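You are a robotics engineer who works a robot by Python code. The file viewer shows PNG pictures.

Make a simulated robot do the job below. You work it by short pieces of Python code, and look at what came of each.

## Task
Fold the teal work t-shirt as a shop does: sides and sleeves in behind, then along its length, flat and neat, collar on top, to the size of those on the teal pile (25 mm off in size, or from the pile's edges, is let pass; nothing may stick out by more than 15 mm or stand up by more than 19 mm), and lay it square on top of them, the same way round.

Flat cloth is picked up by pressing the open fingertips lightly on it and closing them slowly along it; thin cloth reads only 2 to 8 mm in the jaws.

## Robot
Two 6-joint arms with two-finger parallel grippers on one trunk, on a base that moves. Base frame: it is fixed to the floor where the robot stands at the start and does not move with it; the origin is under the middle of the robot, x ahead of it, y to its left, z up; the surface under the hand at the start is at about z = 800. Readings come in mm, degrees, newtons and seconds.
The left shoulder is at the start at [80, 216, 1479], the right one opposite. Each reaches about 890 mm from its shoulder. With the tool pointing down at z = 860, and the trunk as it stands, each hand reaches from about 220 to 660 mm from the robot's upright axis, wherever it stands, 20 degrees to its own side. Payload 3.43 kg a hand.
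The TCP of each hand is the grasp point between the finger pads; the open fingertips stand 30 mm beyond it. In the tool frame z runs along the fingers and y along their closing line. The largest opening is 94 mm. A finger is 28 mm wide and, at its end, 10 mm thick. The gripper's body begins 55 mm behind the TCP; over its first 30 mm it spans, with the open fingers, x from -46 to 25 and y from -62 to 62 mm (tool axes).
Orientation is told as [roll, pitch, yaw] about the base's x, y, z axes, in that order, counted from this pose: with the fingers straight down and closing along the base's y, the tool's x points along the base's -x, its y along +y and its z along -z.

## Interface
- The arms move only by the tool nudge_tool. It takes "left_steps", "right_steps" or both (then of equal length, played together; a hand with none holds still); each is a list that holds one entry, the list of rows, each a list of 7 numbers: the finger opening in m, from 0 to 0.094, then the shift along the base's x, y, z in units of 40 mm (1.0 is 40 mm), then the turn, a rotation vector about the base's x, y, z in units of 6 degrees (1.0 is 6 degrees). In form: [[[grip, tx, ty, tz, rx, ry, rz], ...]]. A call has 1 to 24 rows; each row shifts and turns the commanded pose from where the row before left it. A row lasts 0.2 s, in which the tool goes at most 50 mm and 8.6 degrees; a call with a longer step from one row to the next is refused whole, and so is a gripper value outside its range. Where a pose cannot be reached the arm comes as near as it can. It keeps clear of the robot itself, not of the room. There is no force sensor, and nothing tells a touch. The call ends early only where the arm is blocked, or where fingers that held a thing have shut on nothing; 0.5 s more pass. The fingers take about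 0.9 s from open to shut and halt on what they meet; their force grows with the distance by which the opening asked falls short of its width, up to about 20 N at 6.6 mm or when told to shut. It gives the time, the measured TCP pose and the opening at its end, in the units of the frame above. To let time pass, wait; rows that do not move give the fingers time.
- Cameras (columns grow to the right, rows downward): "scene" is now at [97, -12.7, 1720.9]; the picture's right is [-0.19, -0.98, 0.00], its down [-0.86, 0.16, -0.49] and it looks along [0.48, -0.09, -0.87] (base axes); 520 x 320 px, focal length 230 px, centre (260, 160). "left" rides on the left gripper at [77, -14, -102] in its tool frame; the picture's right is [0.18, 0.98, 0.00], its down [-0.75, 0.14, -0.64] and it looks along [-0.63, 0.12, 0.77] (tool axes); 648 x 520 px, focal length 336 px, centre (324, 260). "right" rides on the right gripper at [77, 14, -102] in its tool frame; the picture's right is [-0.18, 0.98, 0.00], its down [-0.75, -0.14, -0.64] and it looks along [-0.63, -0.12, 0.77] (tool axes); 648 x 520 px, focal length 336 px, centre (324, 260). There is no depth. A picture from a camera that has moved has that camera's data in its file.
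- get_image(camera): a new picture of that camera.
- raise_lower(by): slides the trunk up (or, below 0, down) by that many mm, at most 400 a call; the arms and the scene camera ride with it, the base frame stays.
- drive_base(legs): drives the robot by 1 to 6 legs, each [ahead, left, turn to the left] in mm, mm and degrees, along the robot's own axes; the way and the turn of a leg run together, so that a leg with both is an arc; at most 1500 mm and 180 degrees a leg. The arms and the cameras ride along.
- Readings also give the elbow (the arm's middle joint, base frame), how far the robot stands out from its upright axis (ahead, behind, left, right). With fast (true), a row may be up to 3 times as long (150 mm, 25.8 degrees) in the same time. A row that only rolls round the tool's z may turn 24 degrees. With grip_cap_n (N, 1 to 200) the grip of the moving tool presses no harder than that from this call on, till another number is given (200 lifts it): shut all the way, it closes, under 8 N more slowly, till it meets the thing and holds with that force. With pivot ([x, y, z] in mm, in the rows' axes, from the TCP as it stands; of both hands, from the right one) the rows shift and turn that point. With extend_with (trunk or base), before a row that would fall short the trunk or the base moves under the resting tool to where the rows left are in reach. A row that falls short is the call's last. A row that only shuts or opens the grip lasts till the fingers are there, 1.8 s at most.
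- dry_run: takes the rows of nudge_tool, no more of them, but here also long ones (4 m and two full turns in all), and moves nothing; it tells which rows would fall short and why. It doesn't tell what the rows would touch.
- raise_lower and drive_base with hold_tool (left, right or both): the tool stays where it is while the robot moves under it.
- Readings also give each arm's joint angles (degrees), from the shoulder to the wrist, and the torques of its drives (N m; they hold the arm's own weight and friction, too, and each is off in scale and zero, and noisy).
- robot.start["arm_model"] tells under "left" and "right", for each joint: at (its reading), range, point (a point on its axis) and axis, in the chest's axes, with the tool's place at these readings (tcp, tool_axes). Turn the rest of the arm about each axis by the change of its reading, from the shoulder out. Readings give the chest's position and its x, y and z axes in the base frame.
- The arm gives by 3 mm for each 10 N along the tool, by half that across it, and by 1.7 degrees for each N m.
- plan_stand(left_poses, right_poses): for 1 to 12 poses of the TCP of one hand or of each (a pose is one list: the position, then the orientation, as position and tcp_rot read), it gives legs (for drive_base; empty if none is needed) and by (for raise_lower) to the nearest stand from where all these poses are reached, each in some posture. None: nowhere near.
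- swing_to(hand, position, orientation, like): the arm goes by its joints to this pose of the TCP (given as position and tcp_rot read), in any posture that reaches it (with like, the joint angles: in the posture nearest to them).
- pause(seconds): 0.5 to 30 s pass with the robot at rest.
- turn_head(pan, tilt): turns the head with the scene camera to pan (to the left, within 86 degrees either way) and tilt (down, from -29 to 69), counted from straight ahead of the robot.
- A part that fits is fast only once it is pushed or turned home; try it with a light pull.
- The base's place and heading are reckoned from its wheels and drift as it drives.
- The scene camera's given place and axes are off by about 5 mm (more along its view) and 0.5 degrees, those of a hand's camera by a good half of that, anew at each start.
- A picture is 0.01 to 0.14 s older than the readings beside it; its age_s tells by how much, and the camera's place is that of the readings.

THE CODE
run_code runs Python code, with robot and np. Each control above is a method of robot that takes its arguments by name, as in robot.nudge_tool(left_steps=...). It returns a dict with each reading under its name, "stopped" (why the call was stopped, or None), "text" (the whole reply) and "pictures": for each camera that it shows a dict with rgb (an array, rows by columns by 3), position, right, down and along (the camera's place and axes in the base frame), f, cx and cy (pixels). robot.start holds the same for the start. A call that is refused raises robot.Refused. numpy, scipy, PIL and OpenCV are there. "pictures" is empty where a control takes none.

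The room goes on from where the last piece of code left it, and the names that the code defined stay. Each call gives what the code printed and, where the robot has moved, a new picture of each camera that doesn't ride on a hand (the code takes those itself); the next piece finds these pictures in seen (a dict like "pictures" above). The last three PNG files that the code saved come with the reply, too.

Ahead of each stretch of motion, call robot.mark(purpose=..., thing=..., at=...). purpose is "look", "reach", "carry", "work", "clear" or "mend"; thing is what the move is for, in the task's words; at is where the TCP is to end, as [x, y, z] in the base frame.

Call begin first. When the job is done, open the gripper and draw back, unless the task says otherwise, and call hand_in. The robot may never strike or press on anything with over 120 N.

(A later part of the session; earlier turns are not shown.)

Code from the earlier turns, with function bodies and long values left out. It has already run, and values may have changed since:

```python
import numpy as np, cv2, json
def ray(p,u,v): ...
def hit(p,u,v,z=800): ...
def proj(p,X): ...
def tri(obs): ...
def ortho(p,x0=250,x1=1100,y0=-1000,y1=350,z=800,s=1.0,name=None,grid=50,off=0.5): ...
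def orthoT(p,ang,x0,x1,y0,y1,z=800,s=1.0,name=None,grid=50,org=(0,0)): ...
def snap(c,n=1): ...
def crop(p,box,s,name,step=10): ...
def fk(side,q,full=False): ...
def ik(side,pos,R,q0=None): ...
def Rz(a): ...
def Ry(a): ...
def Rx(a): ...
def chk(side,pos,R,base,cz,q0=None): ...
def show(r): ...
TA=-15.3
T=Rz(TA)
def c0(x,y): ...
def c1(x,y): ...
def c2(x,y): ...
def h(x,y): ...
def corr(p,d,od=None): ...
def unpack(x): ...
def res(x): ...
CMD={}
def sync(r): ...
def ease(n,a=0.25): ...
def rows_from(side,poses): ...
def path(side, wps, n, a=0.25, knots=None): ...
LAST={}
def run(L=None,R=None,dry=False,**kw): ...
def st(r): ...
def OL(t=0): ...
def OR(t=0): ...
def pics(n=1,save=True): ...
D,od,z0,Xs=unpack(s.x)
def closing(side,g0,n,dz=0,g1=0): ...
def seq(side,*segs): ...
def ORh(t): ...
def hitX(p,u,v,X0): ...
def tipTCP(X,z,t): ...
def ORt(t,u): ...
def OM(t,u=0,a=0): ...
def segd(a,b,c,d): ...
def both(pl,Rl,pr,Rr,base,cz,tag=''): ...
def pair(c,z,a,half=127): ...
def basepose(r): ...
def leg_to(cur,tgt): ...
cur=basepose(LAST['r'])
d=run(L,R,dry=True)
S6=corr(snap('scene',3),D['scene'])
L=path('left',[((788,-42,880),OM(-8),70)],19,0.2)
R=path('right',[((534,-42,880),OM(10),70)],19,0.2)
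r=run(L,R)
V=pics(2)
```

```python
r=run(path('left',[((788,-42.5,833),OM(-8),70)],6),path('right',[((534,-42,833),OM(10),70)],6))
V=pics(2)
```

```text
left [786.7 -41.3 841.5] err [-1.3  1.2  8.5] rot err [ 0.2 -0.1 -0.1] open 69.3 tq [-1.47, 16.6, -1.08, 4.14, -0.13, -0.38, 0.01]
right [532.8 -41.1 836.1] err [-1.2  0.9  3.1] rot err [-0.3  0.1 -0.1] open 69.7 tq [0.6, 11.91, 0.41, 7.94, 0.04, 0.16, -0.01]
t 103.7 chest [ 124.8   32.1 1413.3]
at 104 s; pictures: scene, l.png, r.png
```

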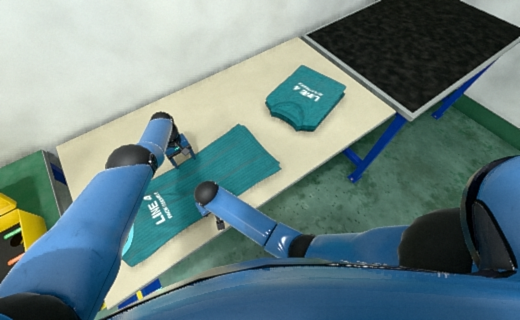

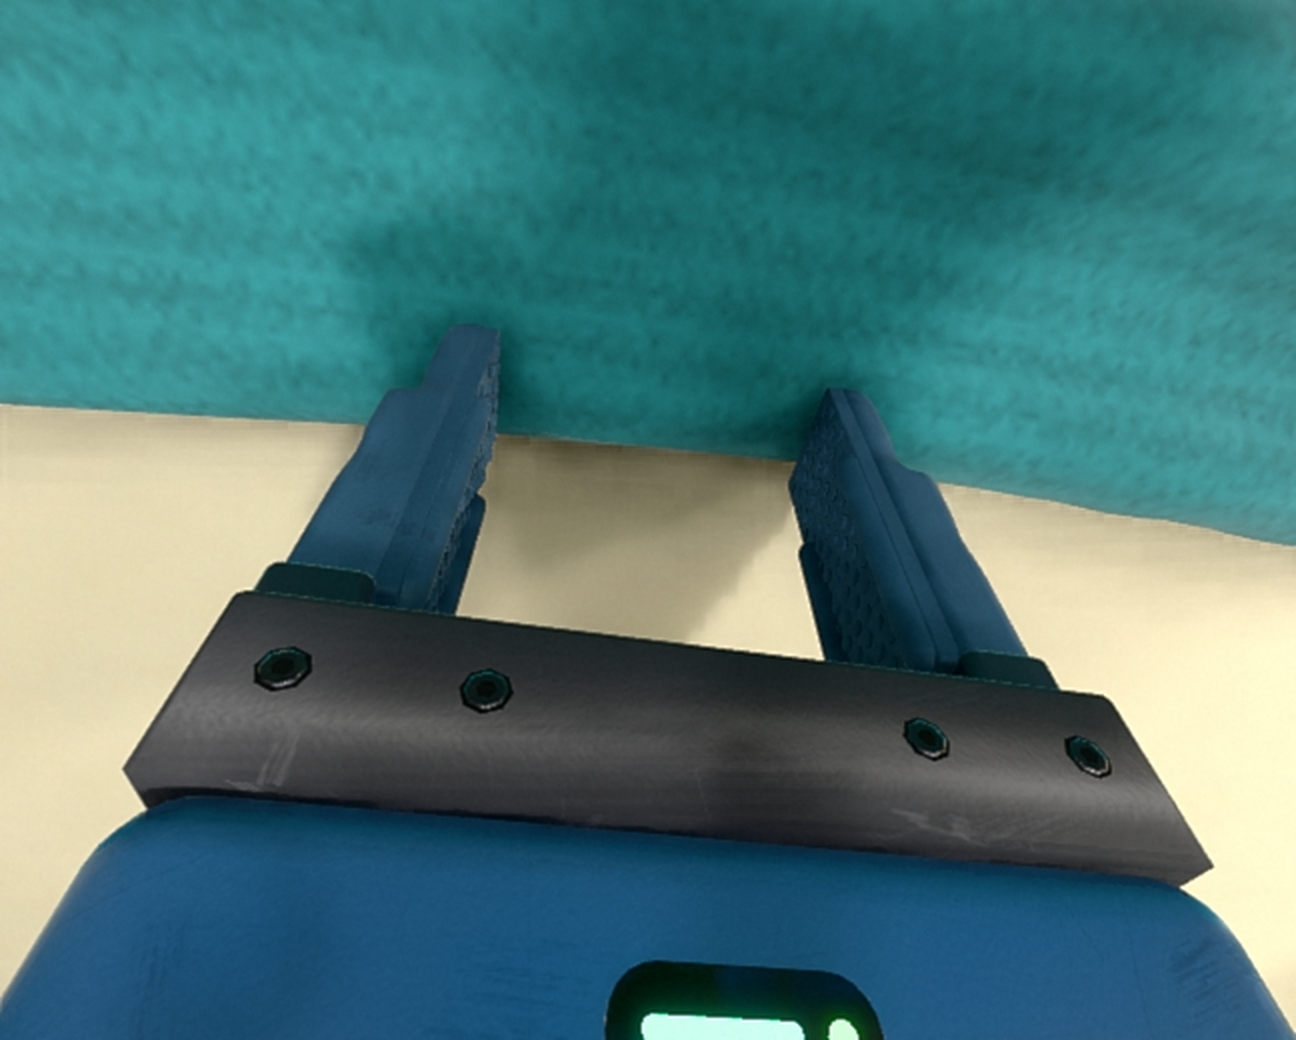

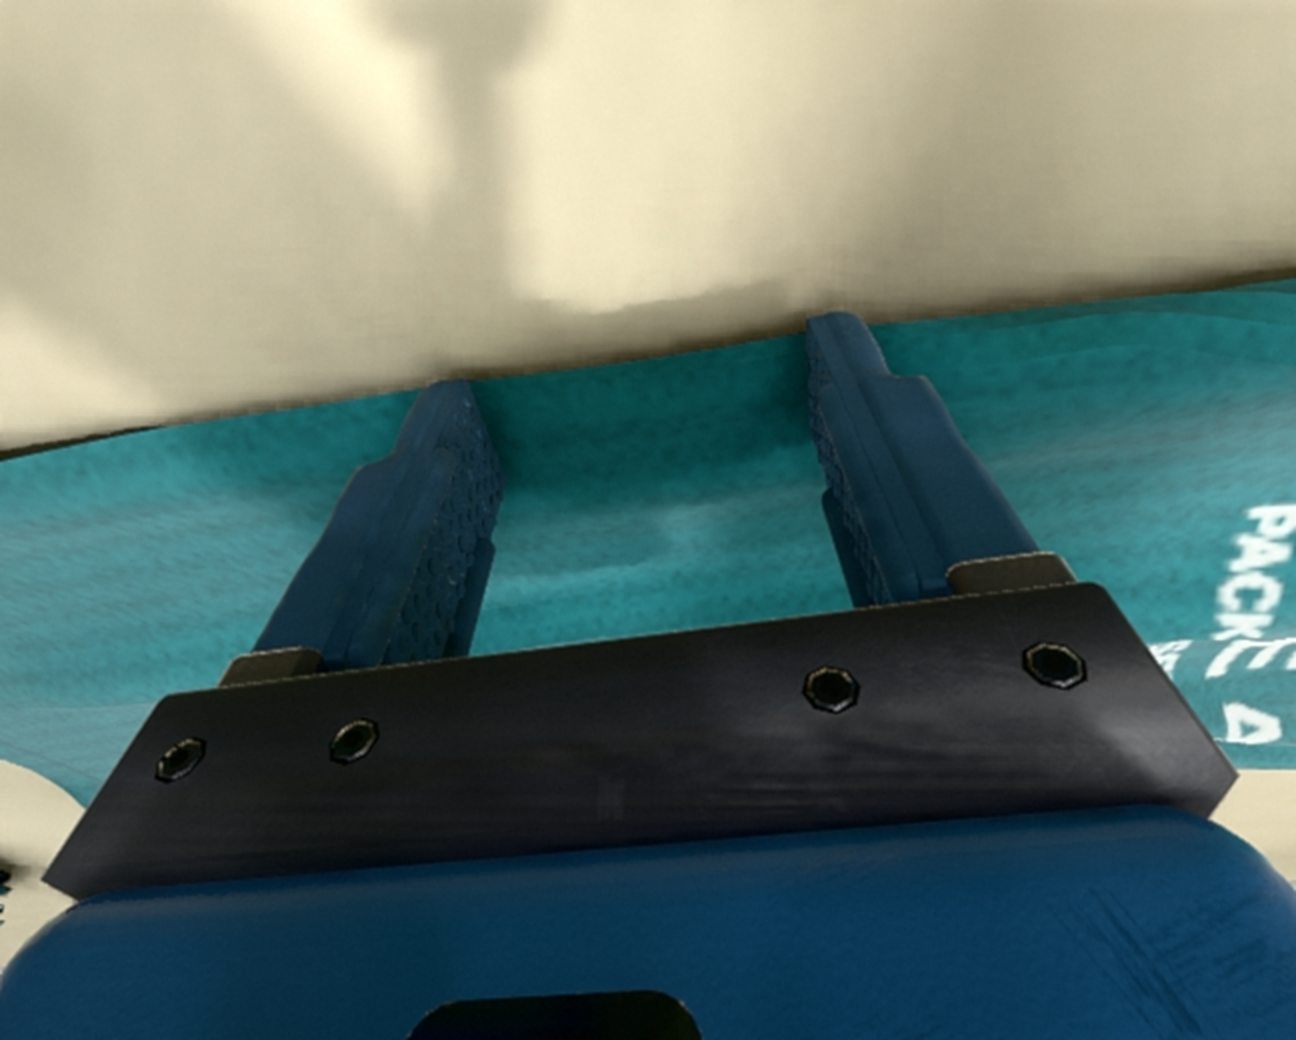

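```python
print(r['text'])
print(chk('left',(788,-42.5,833),OM(-8),(124.8,32.1,-25.3),1413))
```

```text
time: 103.7
left_position: [747.9, -247.4, 841.5]
left_tcp_rot: [0.2, 8.0, -15.4]
left_opening: 69.3
left_joint angles: [1.2, 51.7, 0.0, 12.2, 3.2, -71.3, 22.8]
left_joint torques: [-1.47, 16.6, -1.08, 4.14, -0.13, -0.38, 0.01]
left_elbow: [567.0, -85.0, 1218.0]
left hand out of reach, approached as far as the arm can: row 5 (row 5: the arm is stretched; short by 4.0 mm and 0.0 degrees)
right_position: [503.1, -180.2, 836.1]
right_tcp_rot: [-0.3, -10.0, -15.3]
right_opening: 69.7
right_joint angles: [-47.1, 10.7, 0.0, 81.2, -4.0, -82.8, 22.0]
right_joint torques: [0.6, 11.91, 0.41, 7.94, 0.04, 0.16, -0.01]
right_elbow: [152.0, -206.0, 1064.0]
left joints allow a turn about the tool's z of: [190.0, -150.0]
right joints allow a turn about the tool's z of: [150.0, -190.0]
trunk travel left (down, up): [-745.0, 95.0]
robot x, y, heading: [132.2, -3.3, -40.6]
stands out: [700.0, 390.0, 340.0, 380.0]
chest position: [128.8, -2.0, 1413.3]
chest axes: [[0.7595, -0.6505, -0.0003], [0.6505, 0.7595, 0.0], [0.0002, -0.0002, 1.0]]
head pan, tilt: [-10.7, 60.5]
(array([  1.2,  50.9,   0. ,  12.5,   3.4, -69.9,  22.7]), np.float64(4.417083095584656), array([ 384.2,  222.3, -199.5]), array([ 651.6,  228. , -374.8]))
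at 104 s; pictures: none, as the robot has not moved
```

```python
r=robot.raise_lower(by=-30,hold_tool='both');st(r);print(r['left_joint angles'])
sync(r);CMD['left'][2]=CMD['right'][2]=70
r=run(path('left',[((788,-42,833.5),OM(-8),70)],3),path('right',[((533,-41.5,834),OM(10),70)],3))
V=pics(2)
```

```text
left [787.2 -41.4 840.7] err [-0.8  1.1  7.7] rot err [ 0.3 -0.1 -0.1] open 69.3 tq [-1.23, 16.52, -0.82, 3.2, -0.06, -0.42, 0.02]
right [532.6 -41.  836.6] err [-1.4  1.   3.6] rot err [-0.3  0.1 -0.1] open 69.7 tq [0.47, 12.33, 0.39, 7.39, 0.0, 0.24, 0.0]
t 105.0 chest [ 124.6   32.3 1406. ]
[1.2, 56.8, 0.0, 2.3, 3.3, -66.6, 22.5]
left [787.6 -41.2 834.3] err [-0.4  0.8  0.8] rot err [0.1 0.2 0.2] open 69.3 tq [-1.31, 16.31, -1.2, 2.98, -0.13, -0.16, 0.0]
right [533.3 -42.3 834.2] err [ 0.3 -0.8  0.2] rot err [ 0.2 -0.1 -0.1] open 69.7 tq [0.68, 11.2, 0.43, 7.21, -0.14, -0.01, 0.04]
t 106.2 chest [ 124.4   32.5 1403.4]
at 106 s; pictures: scene, l.png, r.png
```

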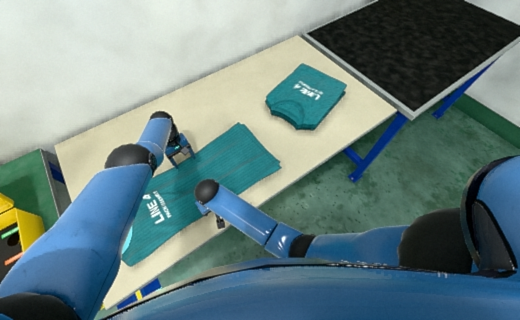

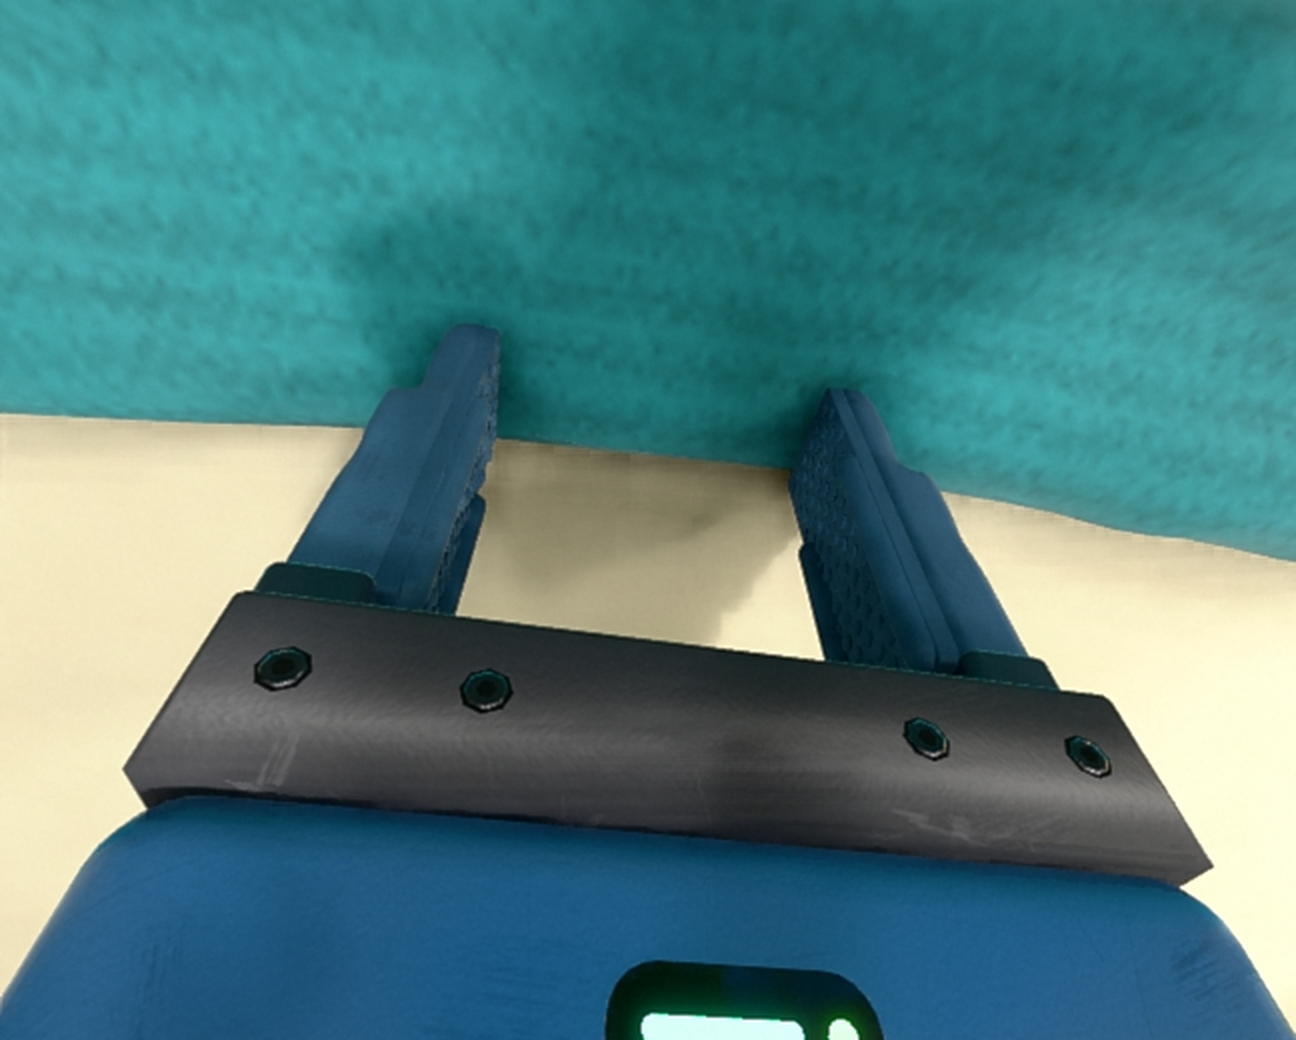

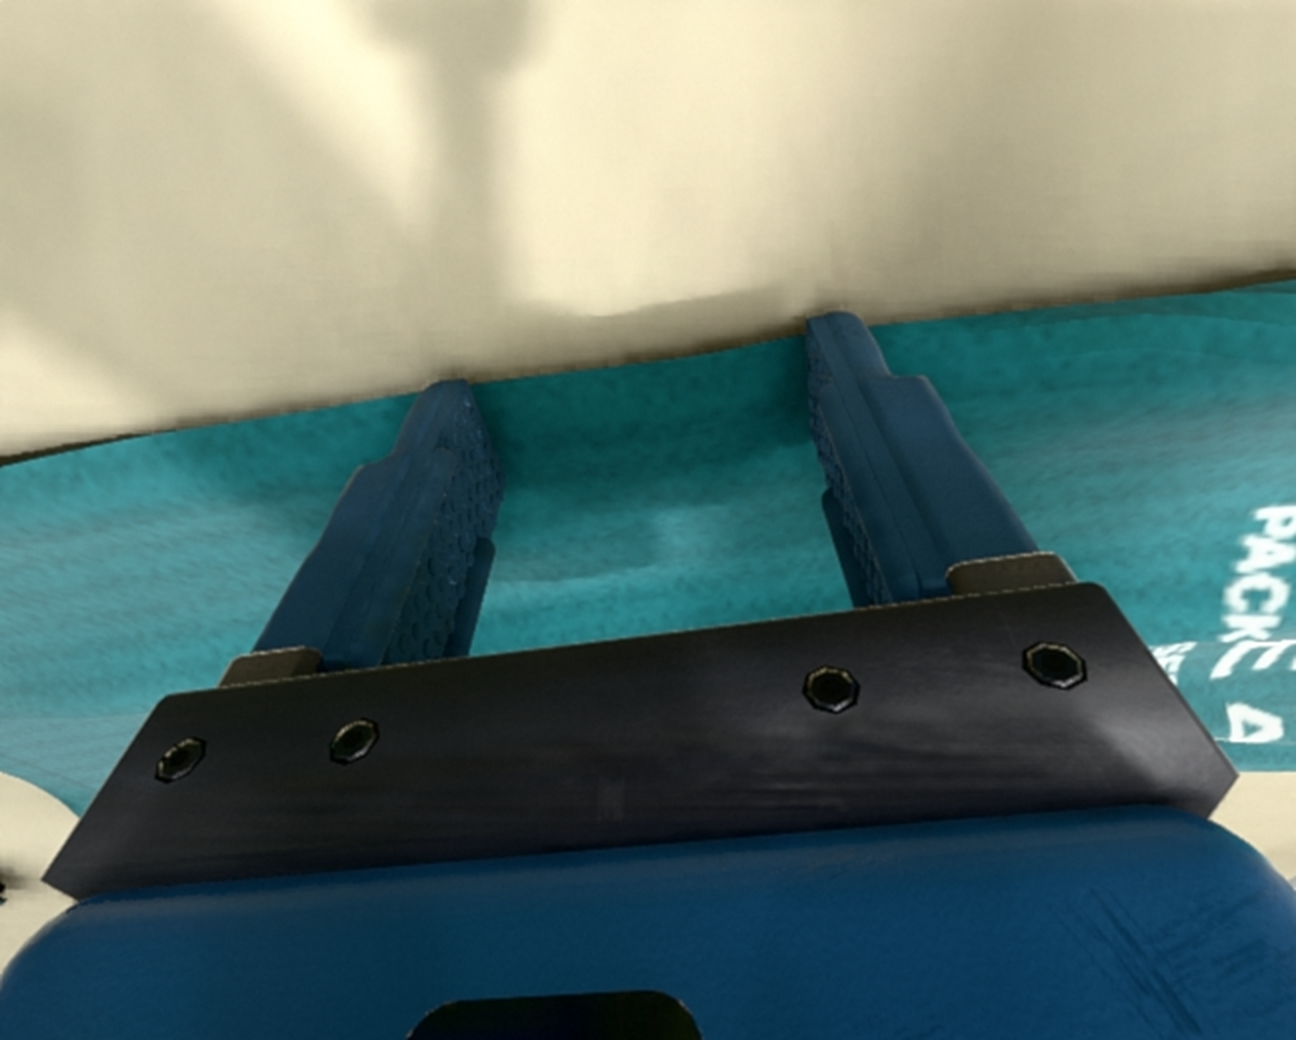

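```python
print(r['text'])
d=run(closing('left',69,10,-2.0),closing('right',69,10,-2.0),dry=True)
```

```text
time: 106.2
left_position: [748.8, -247.6, 834.3]
left_tcp_rot: [0.0, 8.2, -15.1]
left_opening: 69.3
left_joint angles: [1.4, 51.9, 0.0, 12.4, 3.6, -71.8, 22.8]
left_joint torques: [-1.31, 16.31, -1.2, 2.98, -0.13, -0.16, 0.0]
left_elbow: [568.0, -85.0, 1209.0]
right_position: [503.2, -181.5, 834.2]
right_tcp_rot: [0.2, -10.0, -15.4]
right_opening: 69.7
right_joint angles: [-46.7, 10.5, 0.0, 82.9, -3.5, -84.0, 21.5]
right_joint torques: [0.68, 11.2, 0.43, 7.21, -0.14, -0.01, 0.04]
right_elbow: [151.0, -207.0, 1054.0]
left joints allow a turn about the tool's z of: [0.0, 0.0]
right joints allow a turn about the tool's z of: [150.0, -190.0]
trunk travel left (down, up): [-737.0, 103.0]
robot x, y, heading: [132.2, -3.2, -40.6]
stands out: [700.0, 390.0, 340.0, 380.0]
chest position: [128.6, -1.5, 1403.4]
chest axes: [[0.7595, -0.6505, 0.0], [0.6505, 0.7595, -0.0001], [0.0001, 0.0001, 1.0]]
head pan, tilt: [-10.7, 60.5]
every row is in reach
at 106 s; pictures: scene
```

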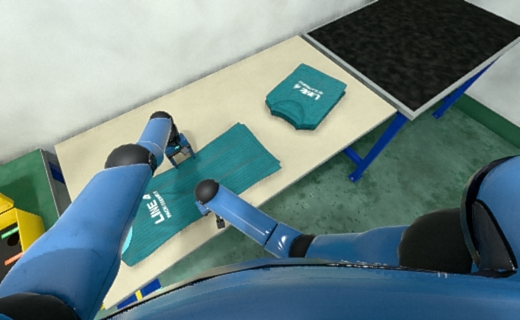

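```python
L=seq('left',([((785.5,-42,830.9),OM(-4),70)],2,0),([((785.3,-42,830.6),OM(-4),0)],10,0))
R=seq('right',([((533.5,-41.5,832.2),OM(10),70)],2,0),([((533.7,-41.5,832),OM(10),0)],10,0))
r=run(L,R);print(r['left_joint angles'])
V=pics(2)
crop(V['right'],(200,100,460,280),5,'a.png',20)
```

```text
left [786.4 -41.4 834.1] err [1.1 0.6 3.5] rot err [-0.  -0.1  0.1] open 8.5 tq [-2.01, 12.61, -1.12, 2.91, 0.45, 0.11, 0.03]
right [532.5 -42.3 833.4] err [-1.2 -0.8  1.4] rot err [-0.1 -0.2 -0.2] open 7.0 tq [0.2, 10.77, 0.4, 6.73, 0.21, -0.02, 0.03]
t 116.6 chest [ 123.5   32.5 1405.2]
[0.7, 41.2, 0.0, 33.7, 1.7, -78.5, 24.3]
at 117 s; pictures: scene, l.png, r.png, a.png
```

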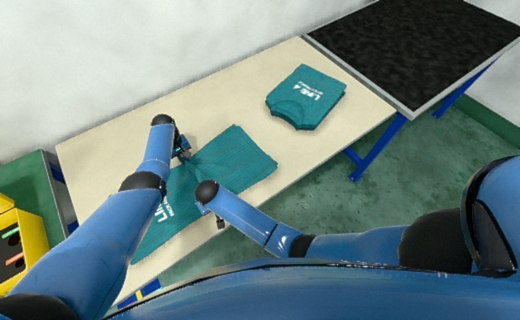

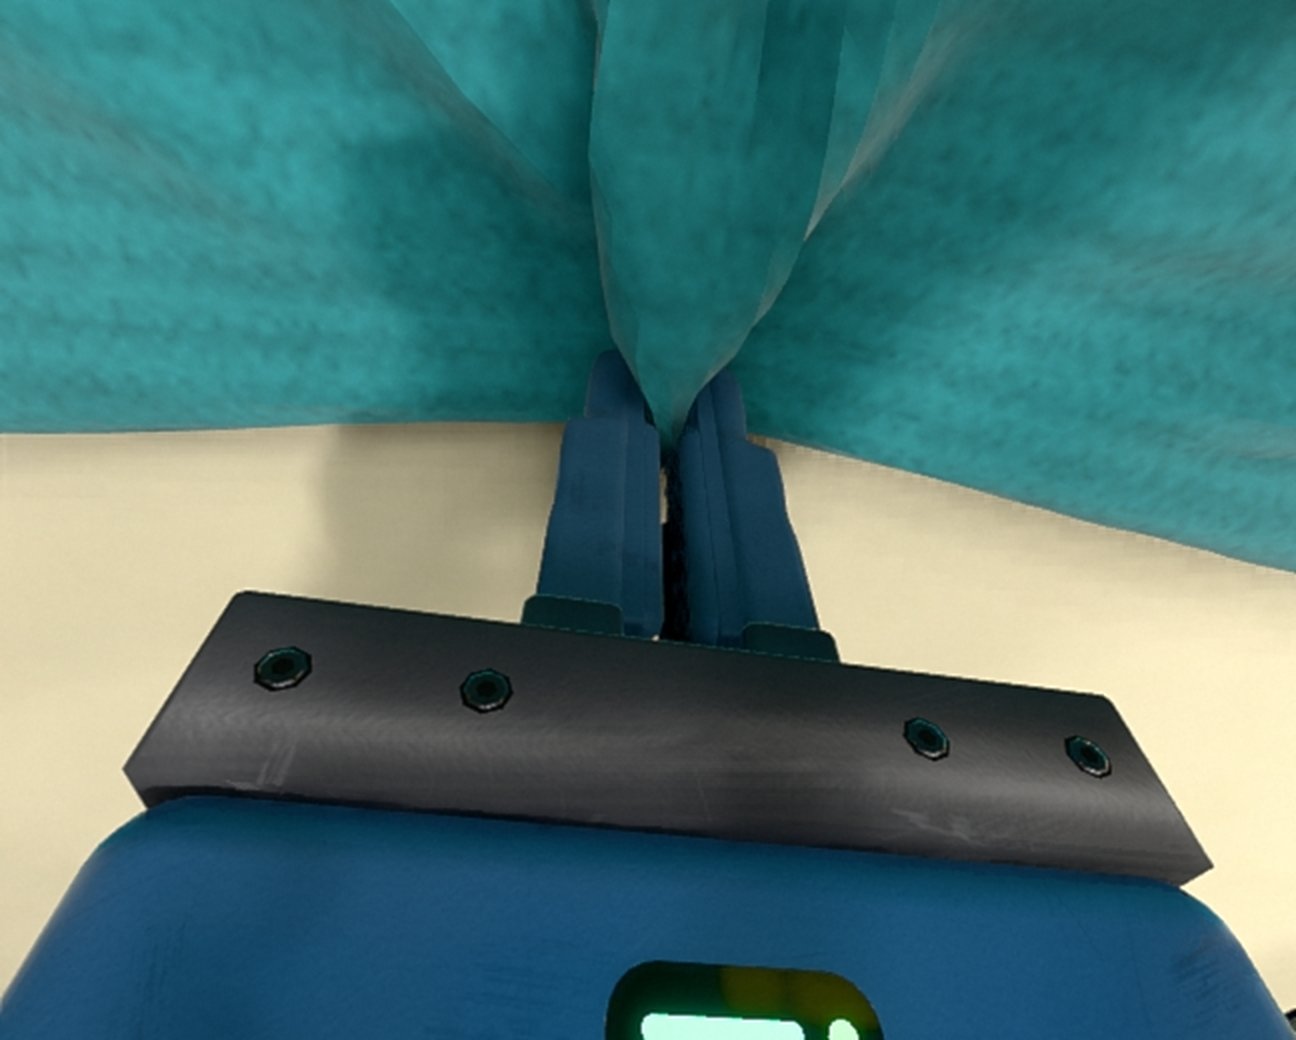

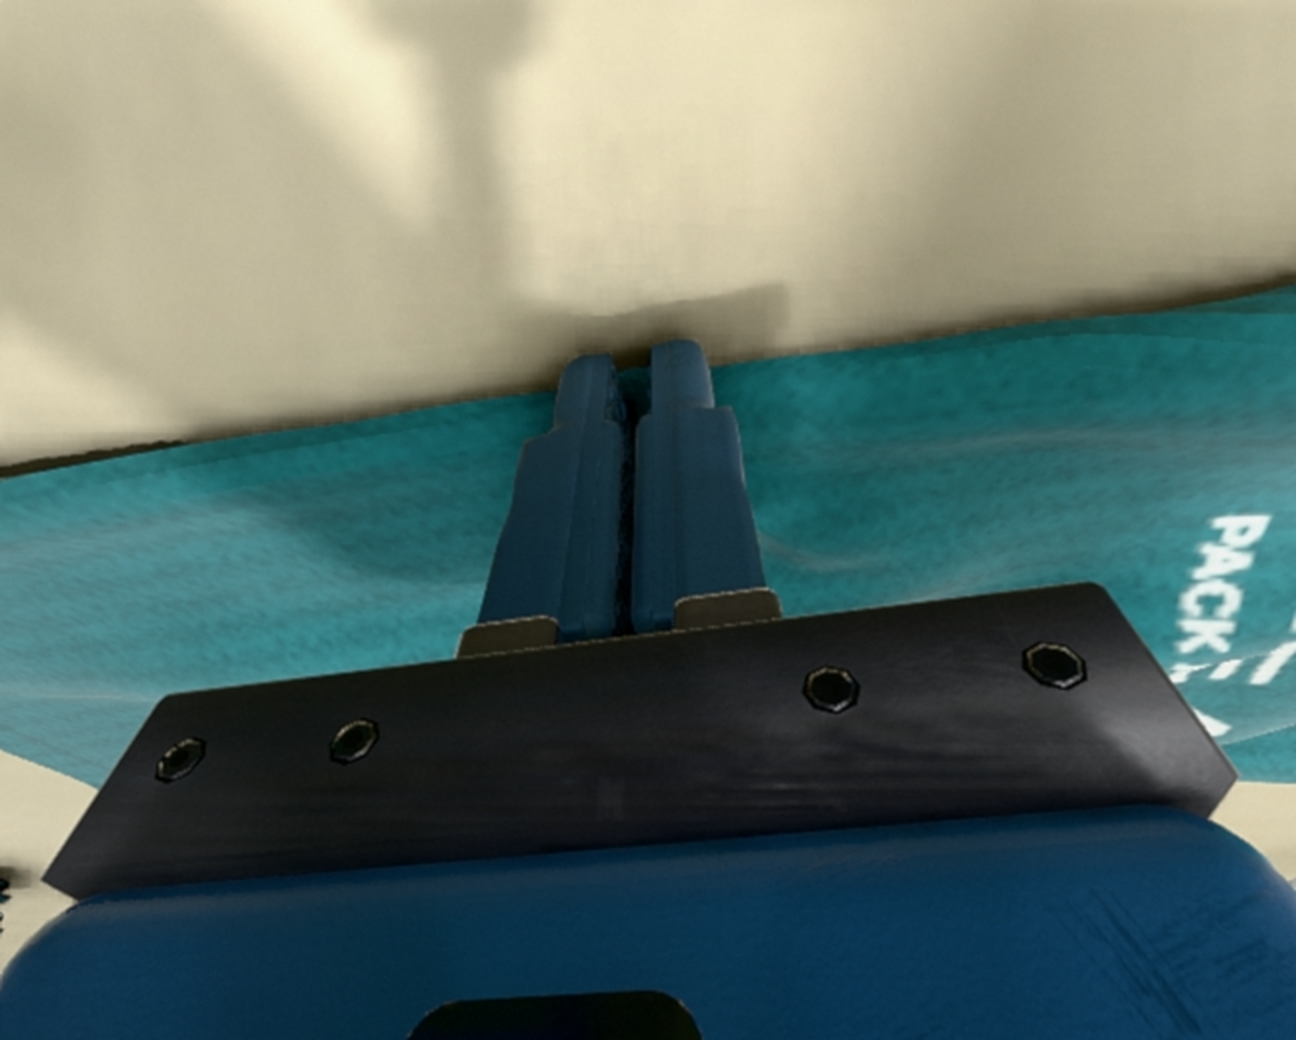

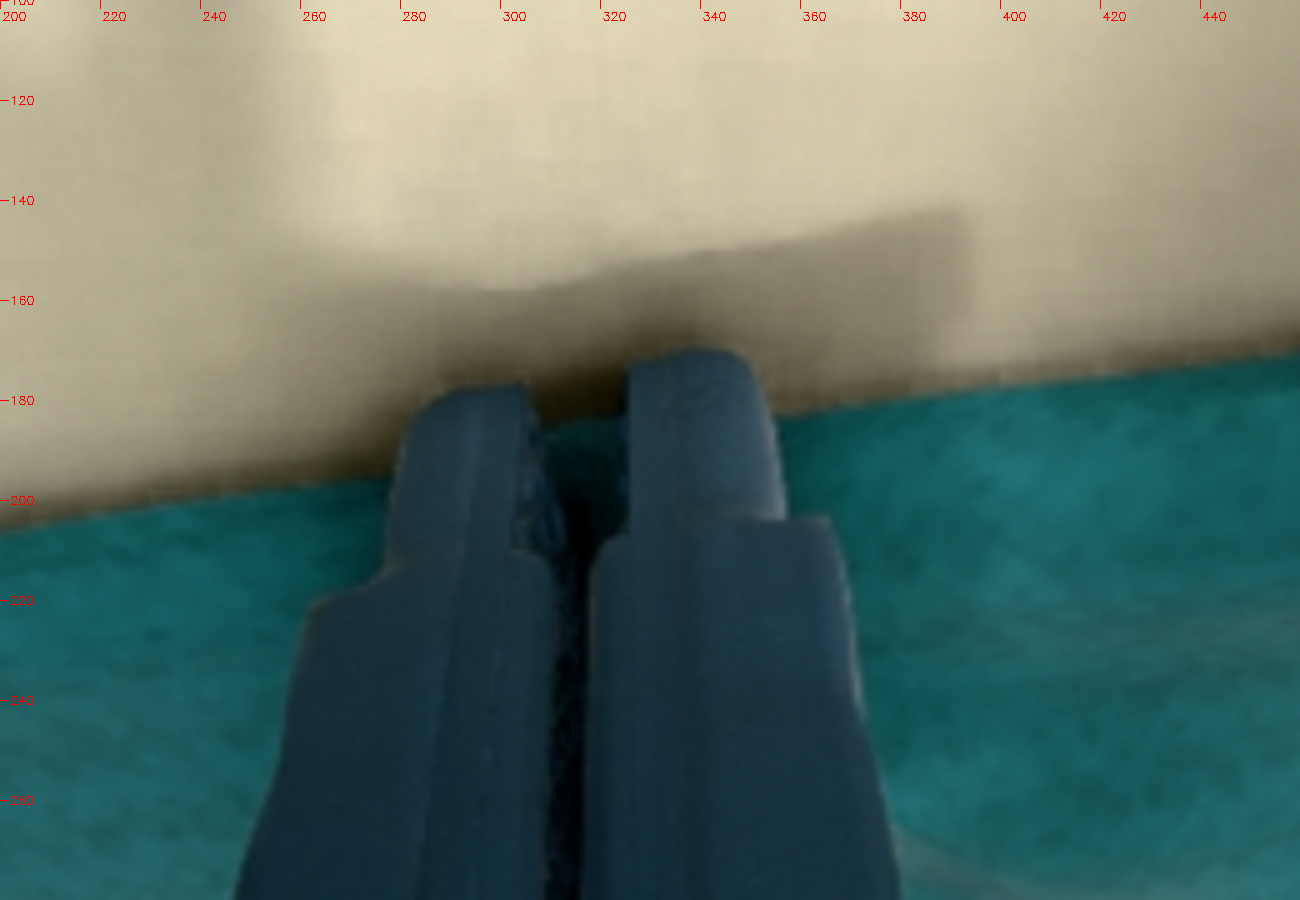

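```python
V=pics(4,save=False)
orthoT(V['scene'],TA,440,900,-420,380,z=807,s=1.9,name='o1.png')
orthoT(V['right'],TA,490,760,-250,200,z=806,s=3,name='a.png',grid=20)
orthoT(V['left'],TA,680,860,-200,130,z=810,s=4,name='b.png',grid=20)
```

```text
at 117 s; pictures: o1.png, a.png, b.png
```

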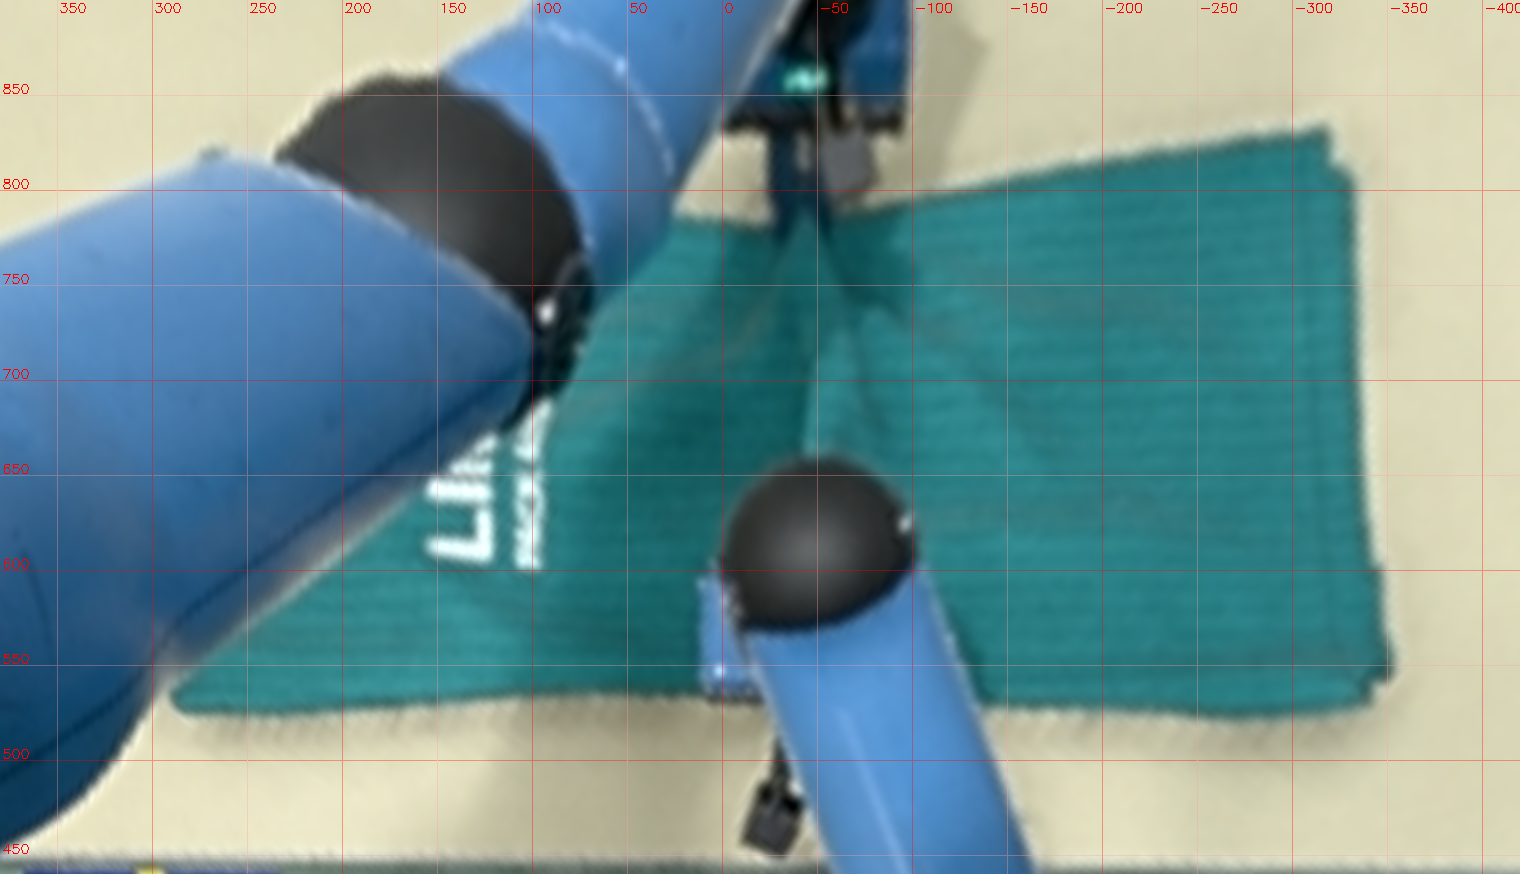

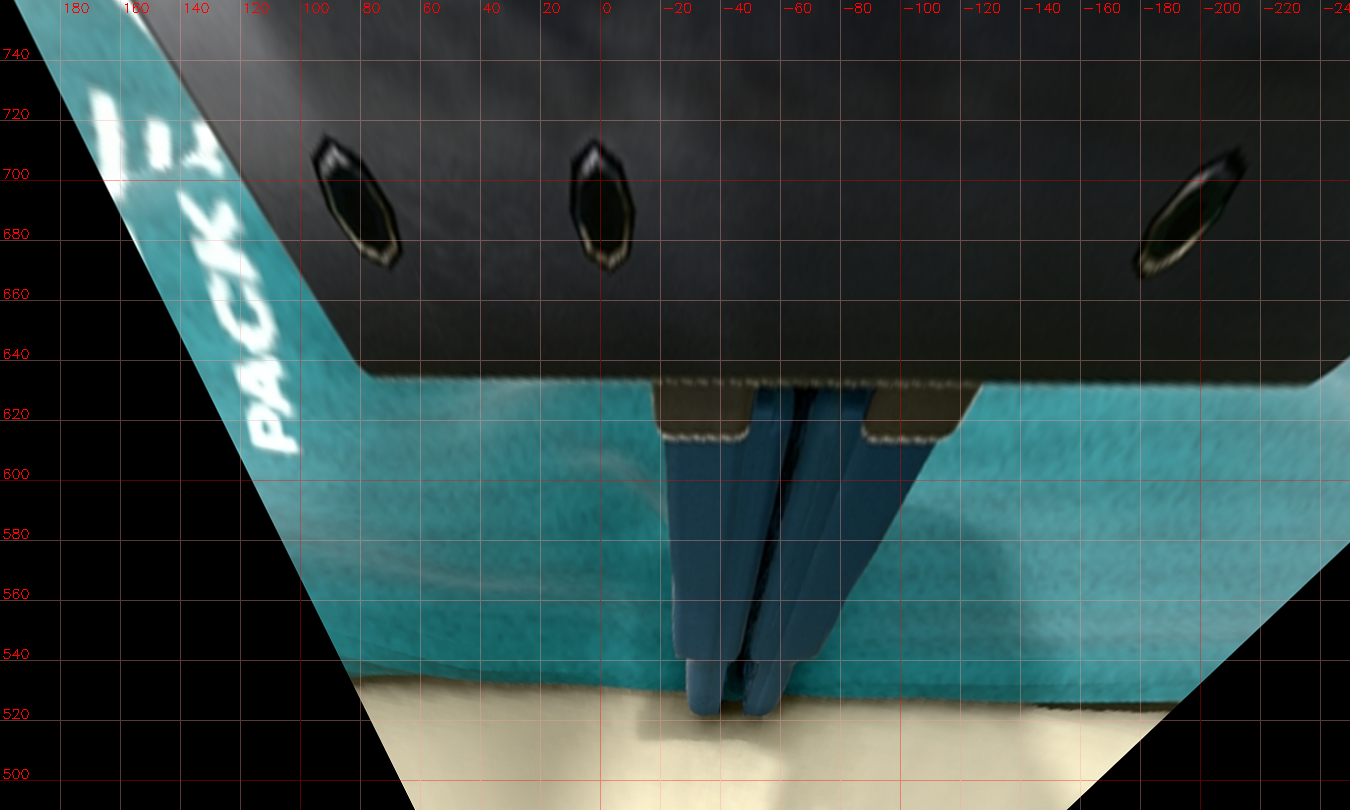

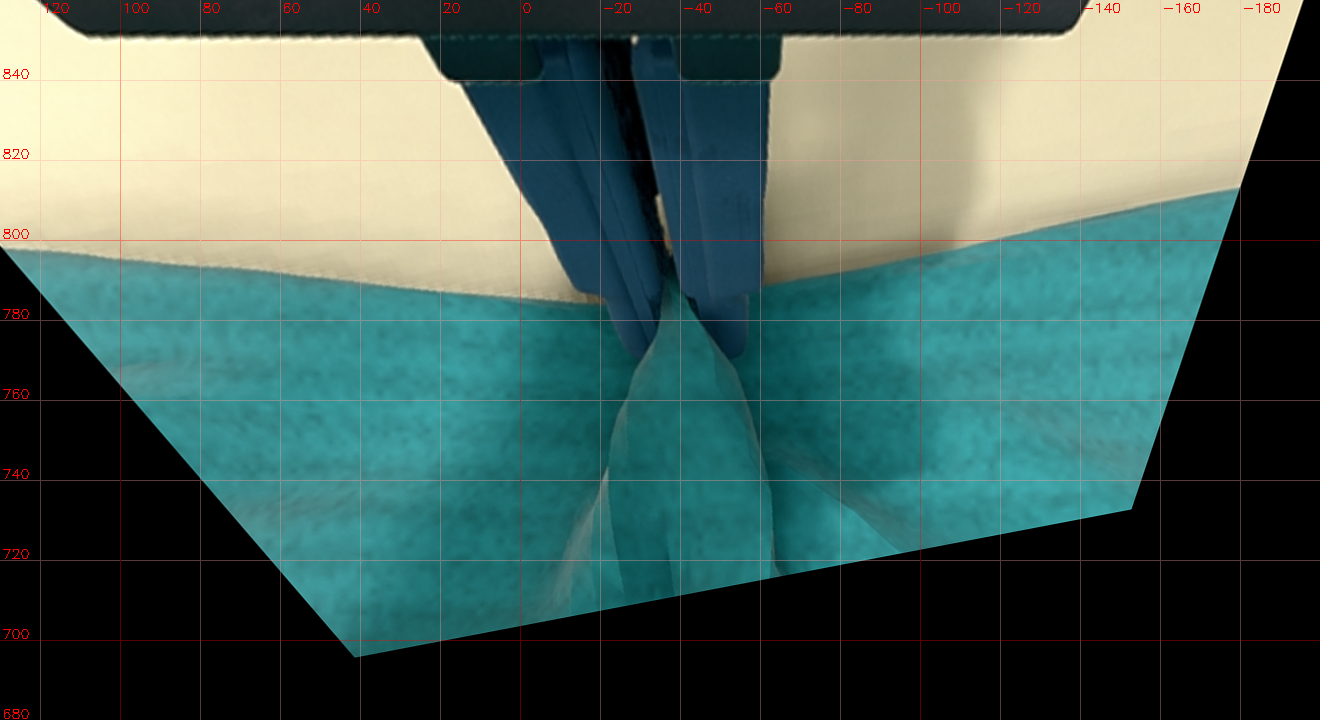

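```python
robot.mark(purpose='work',thing='teal work t-shirt: fold along its length, hem half behind',at=list(T@np.array([786,-42,1150.])))
L=path('left',[((785,-42,895),OM(-2),0)],7);R=path('right',[((531,-42,895),OM(10),0)],7)
r=run(L,R)
V=pics(3)
crop(V['scene'],(110,100,300,280),7,'a.png',20)
```

```text
left [786.4 -42.3 894.2] err [ 1.4 -0.3 -0.8] rot err [-0.   0.2  0.1] open 5.7 tq [-1.05, 15.63, -1.56, 4.42, -0.08, -0.02, 0.0]
right [531.1 -43.  895. ] err [ 0.1 -1.   0. ] rot err [ 0.1 -0.1 -0.1] open 2.6 tq [0.57, 12.49, 0.3, 7.77, -0.05, 0.19, 0.02]
t 119.3 chest [ 124.7   32.3 1405.2]
at 120 s; pictures: scene, l.png, r.png, a.png
```

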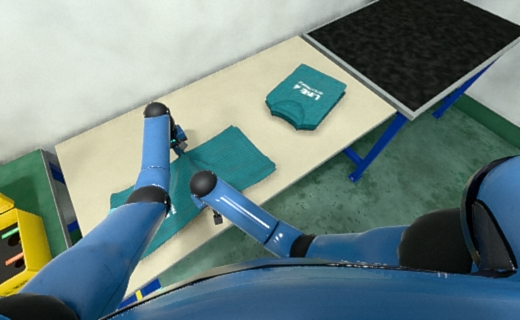

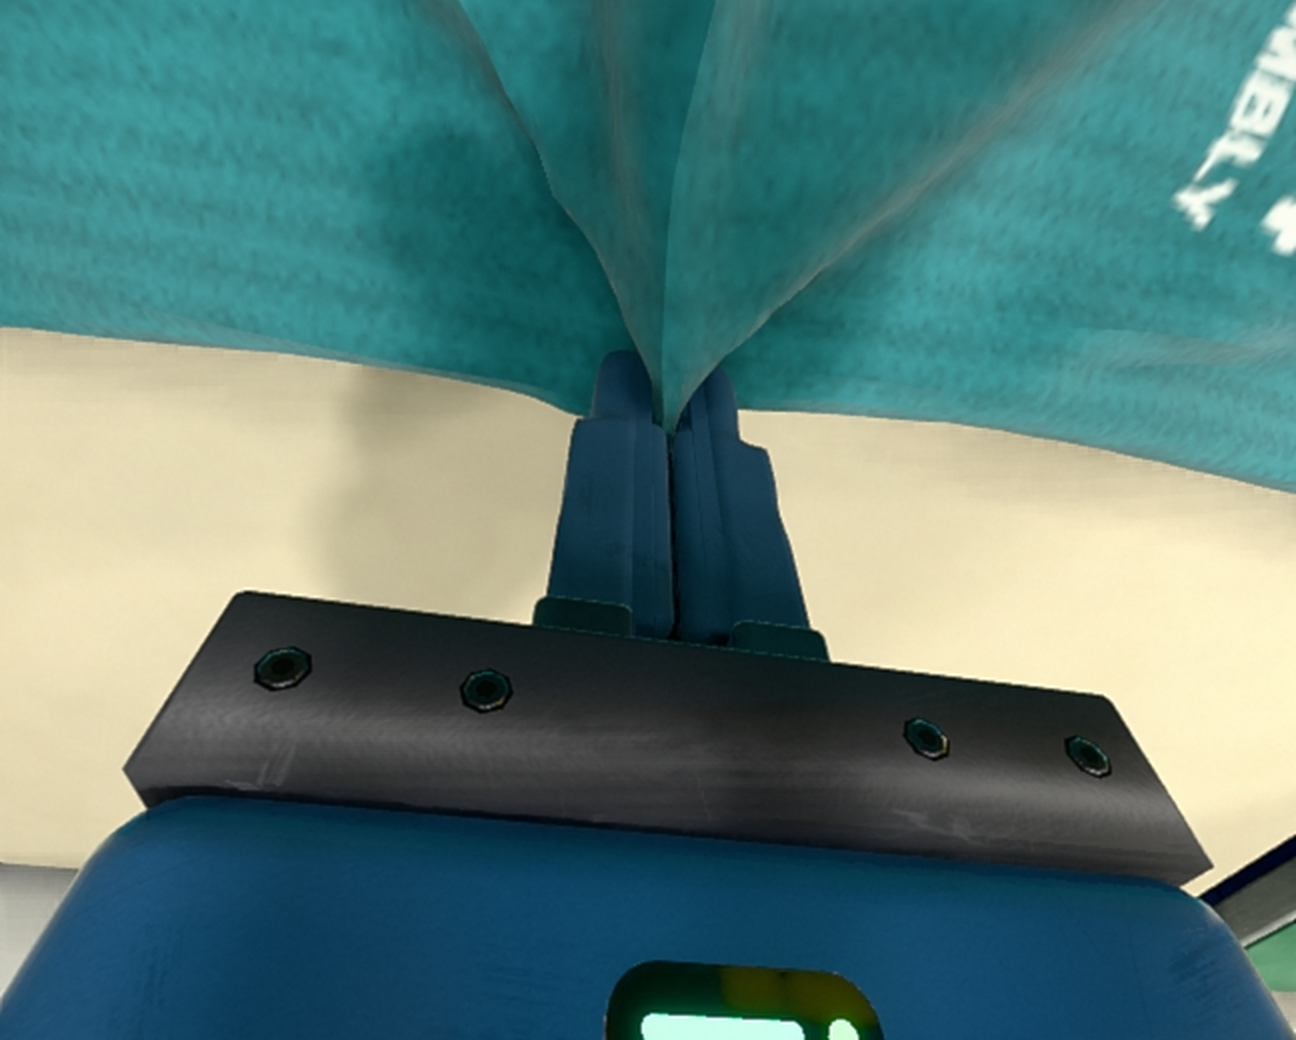

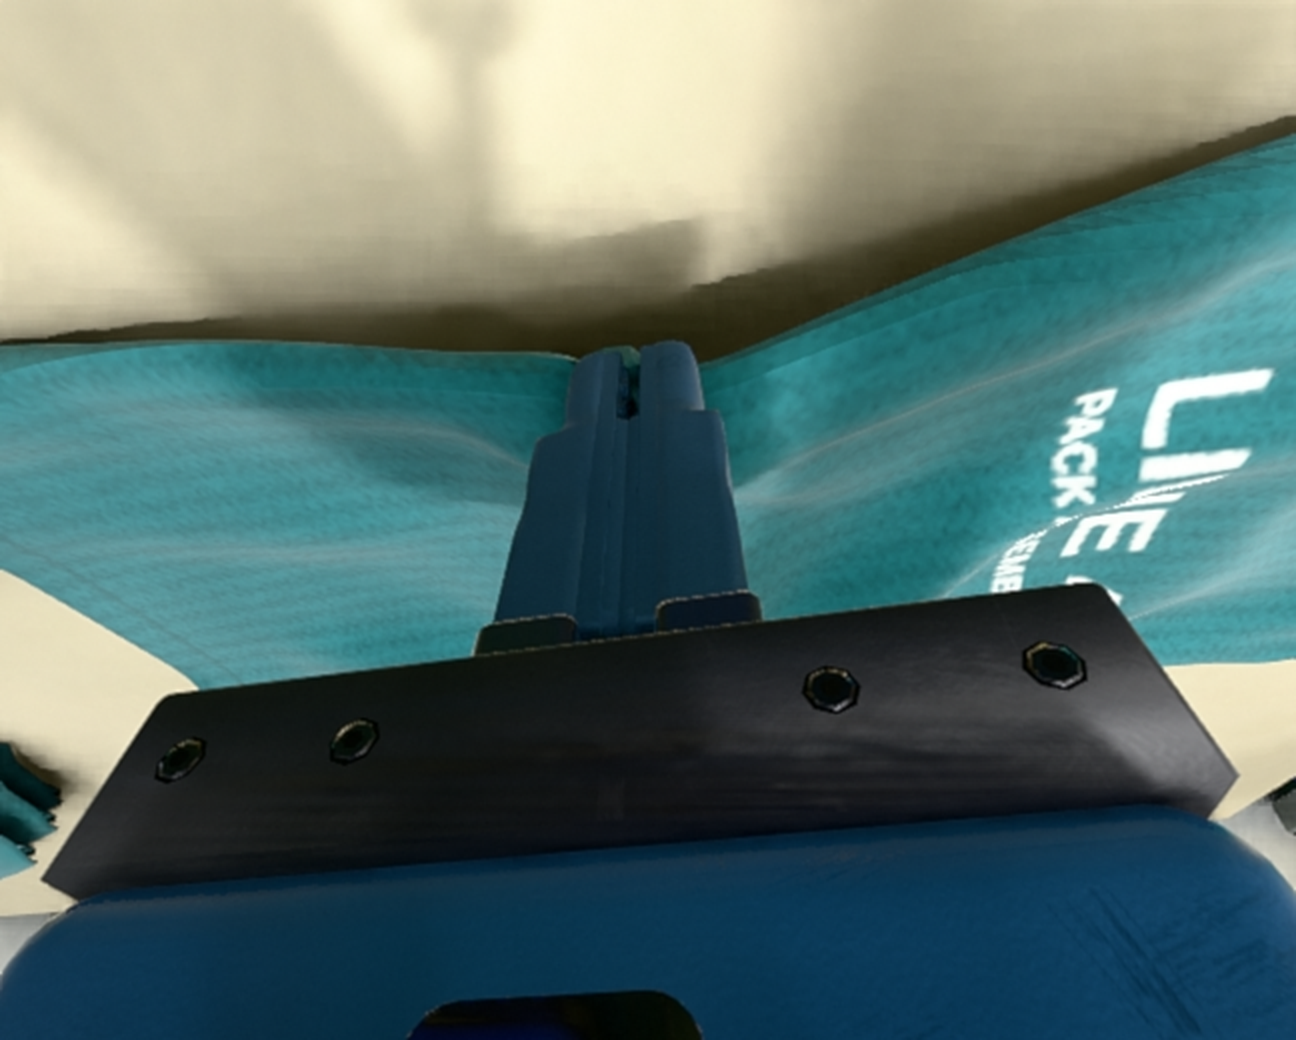

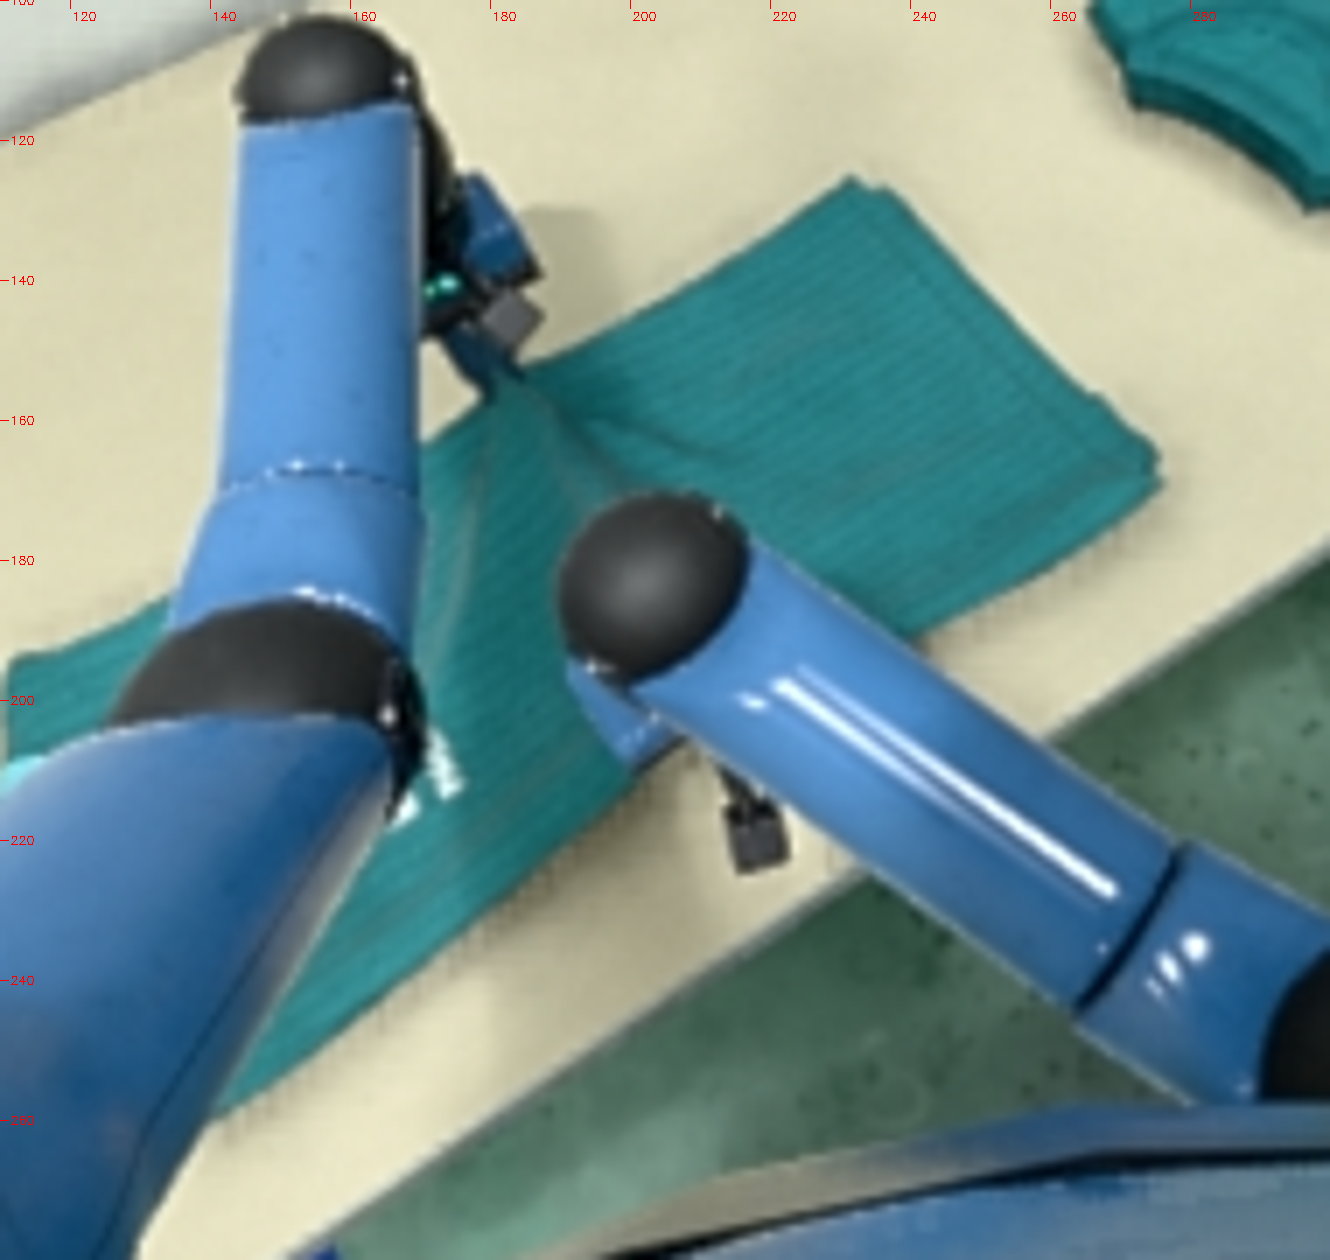

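```python
orthoT(V['scene'],TA,440,900,-420,380,z=806,s=1.9,name='o1.png')
crop(V['right'],(220,120,420,240),7,'a.png',20)
```

```text
at 120 s; pictures: o1.png, a.png
```

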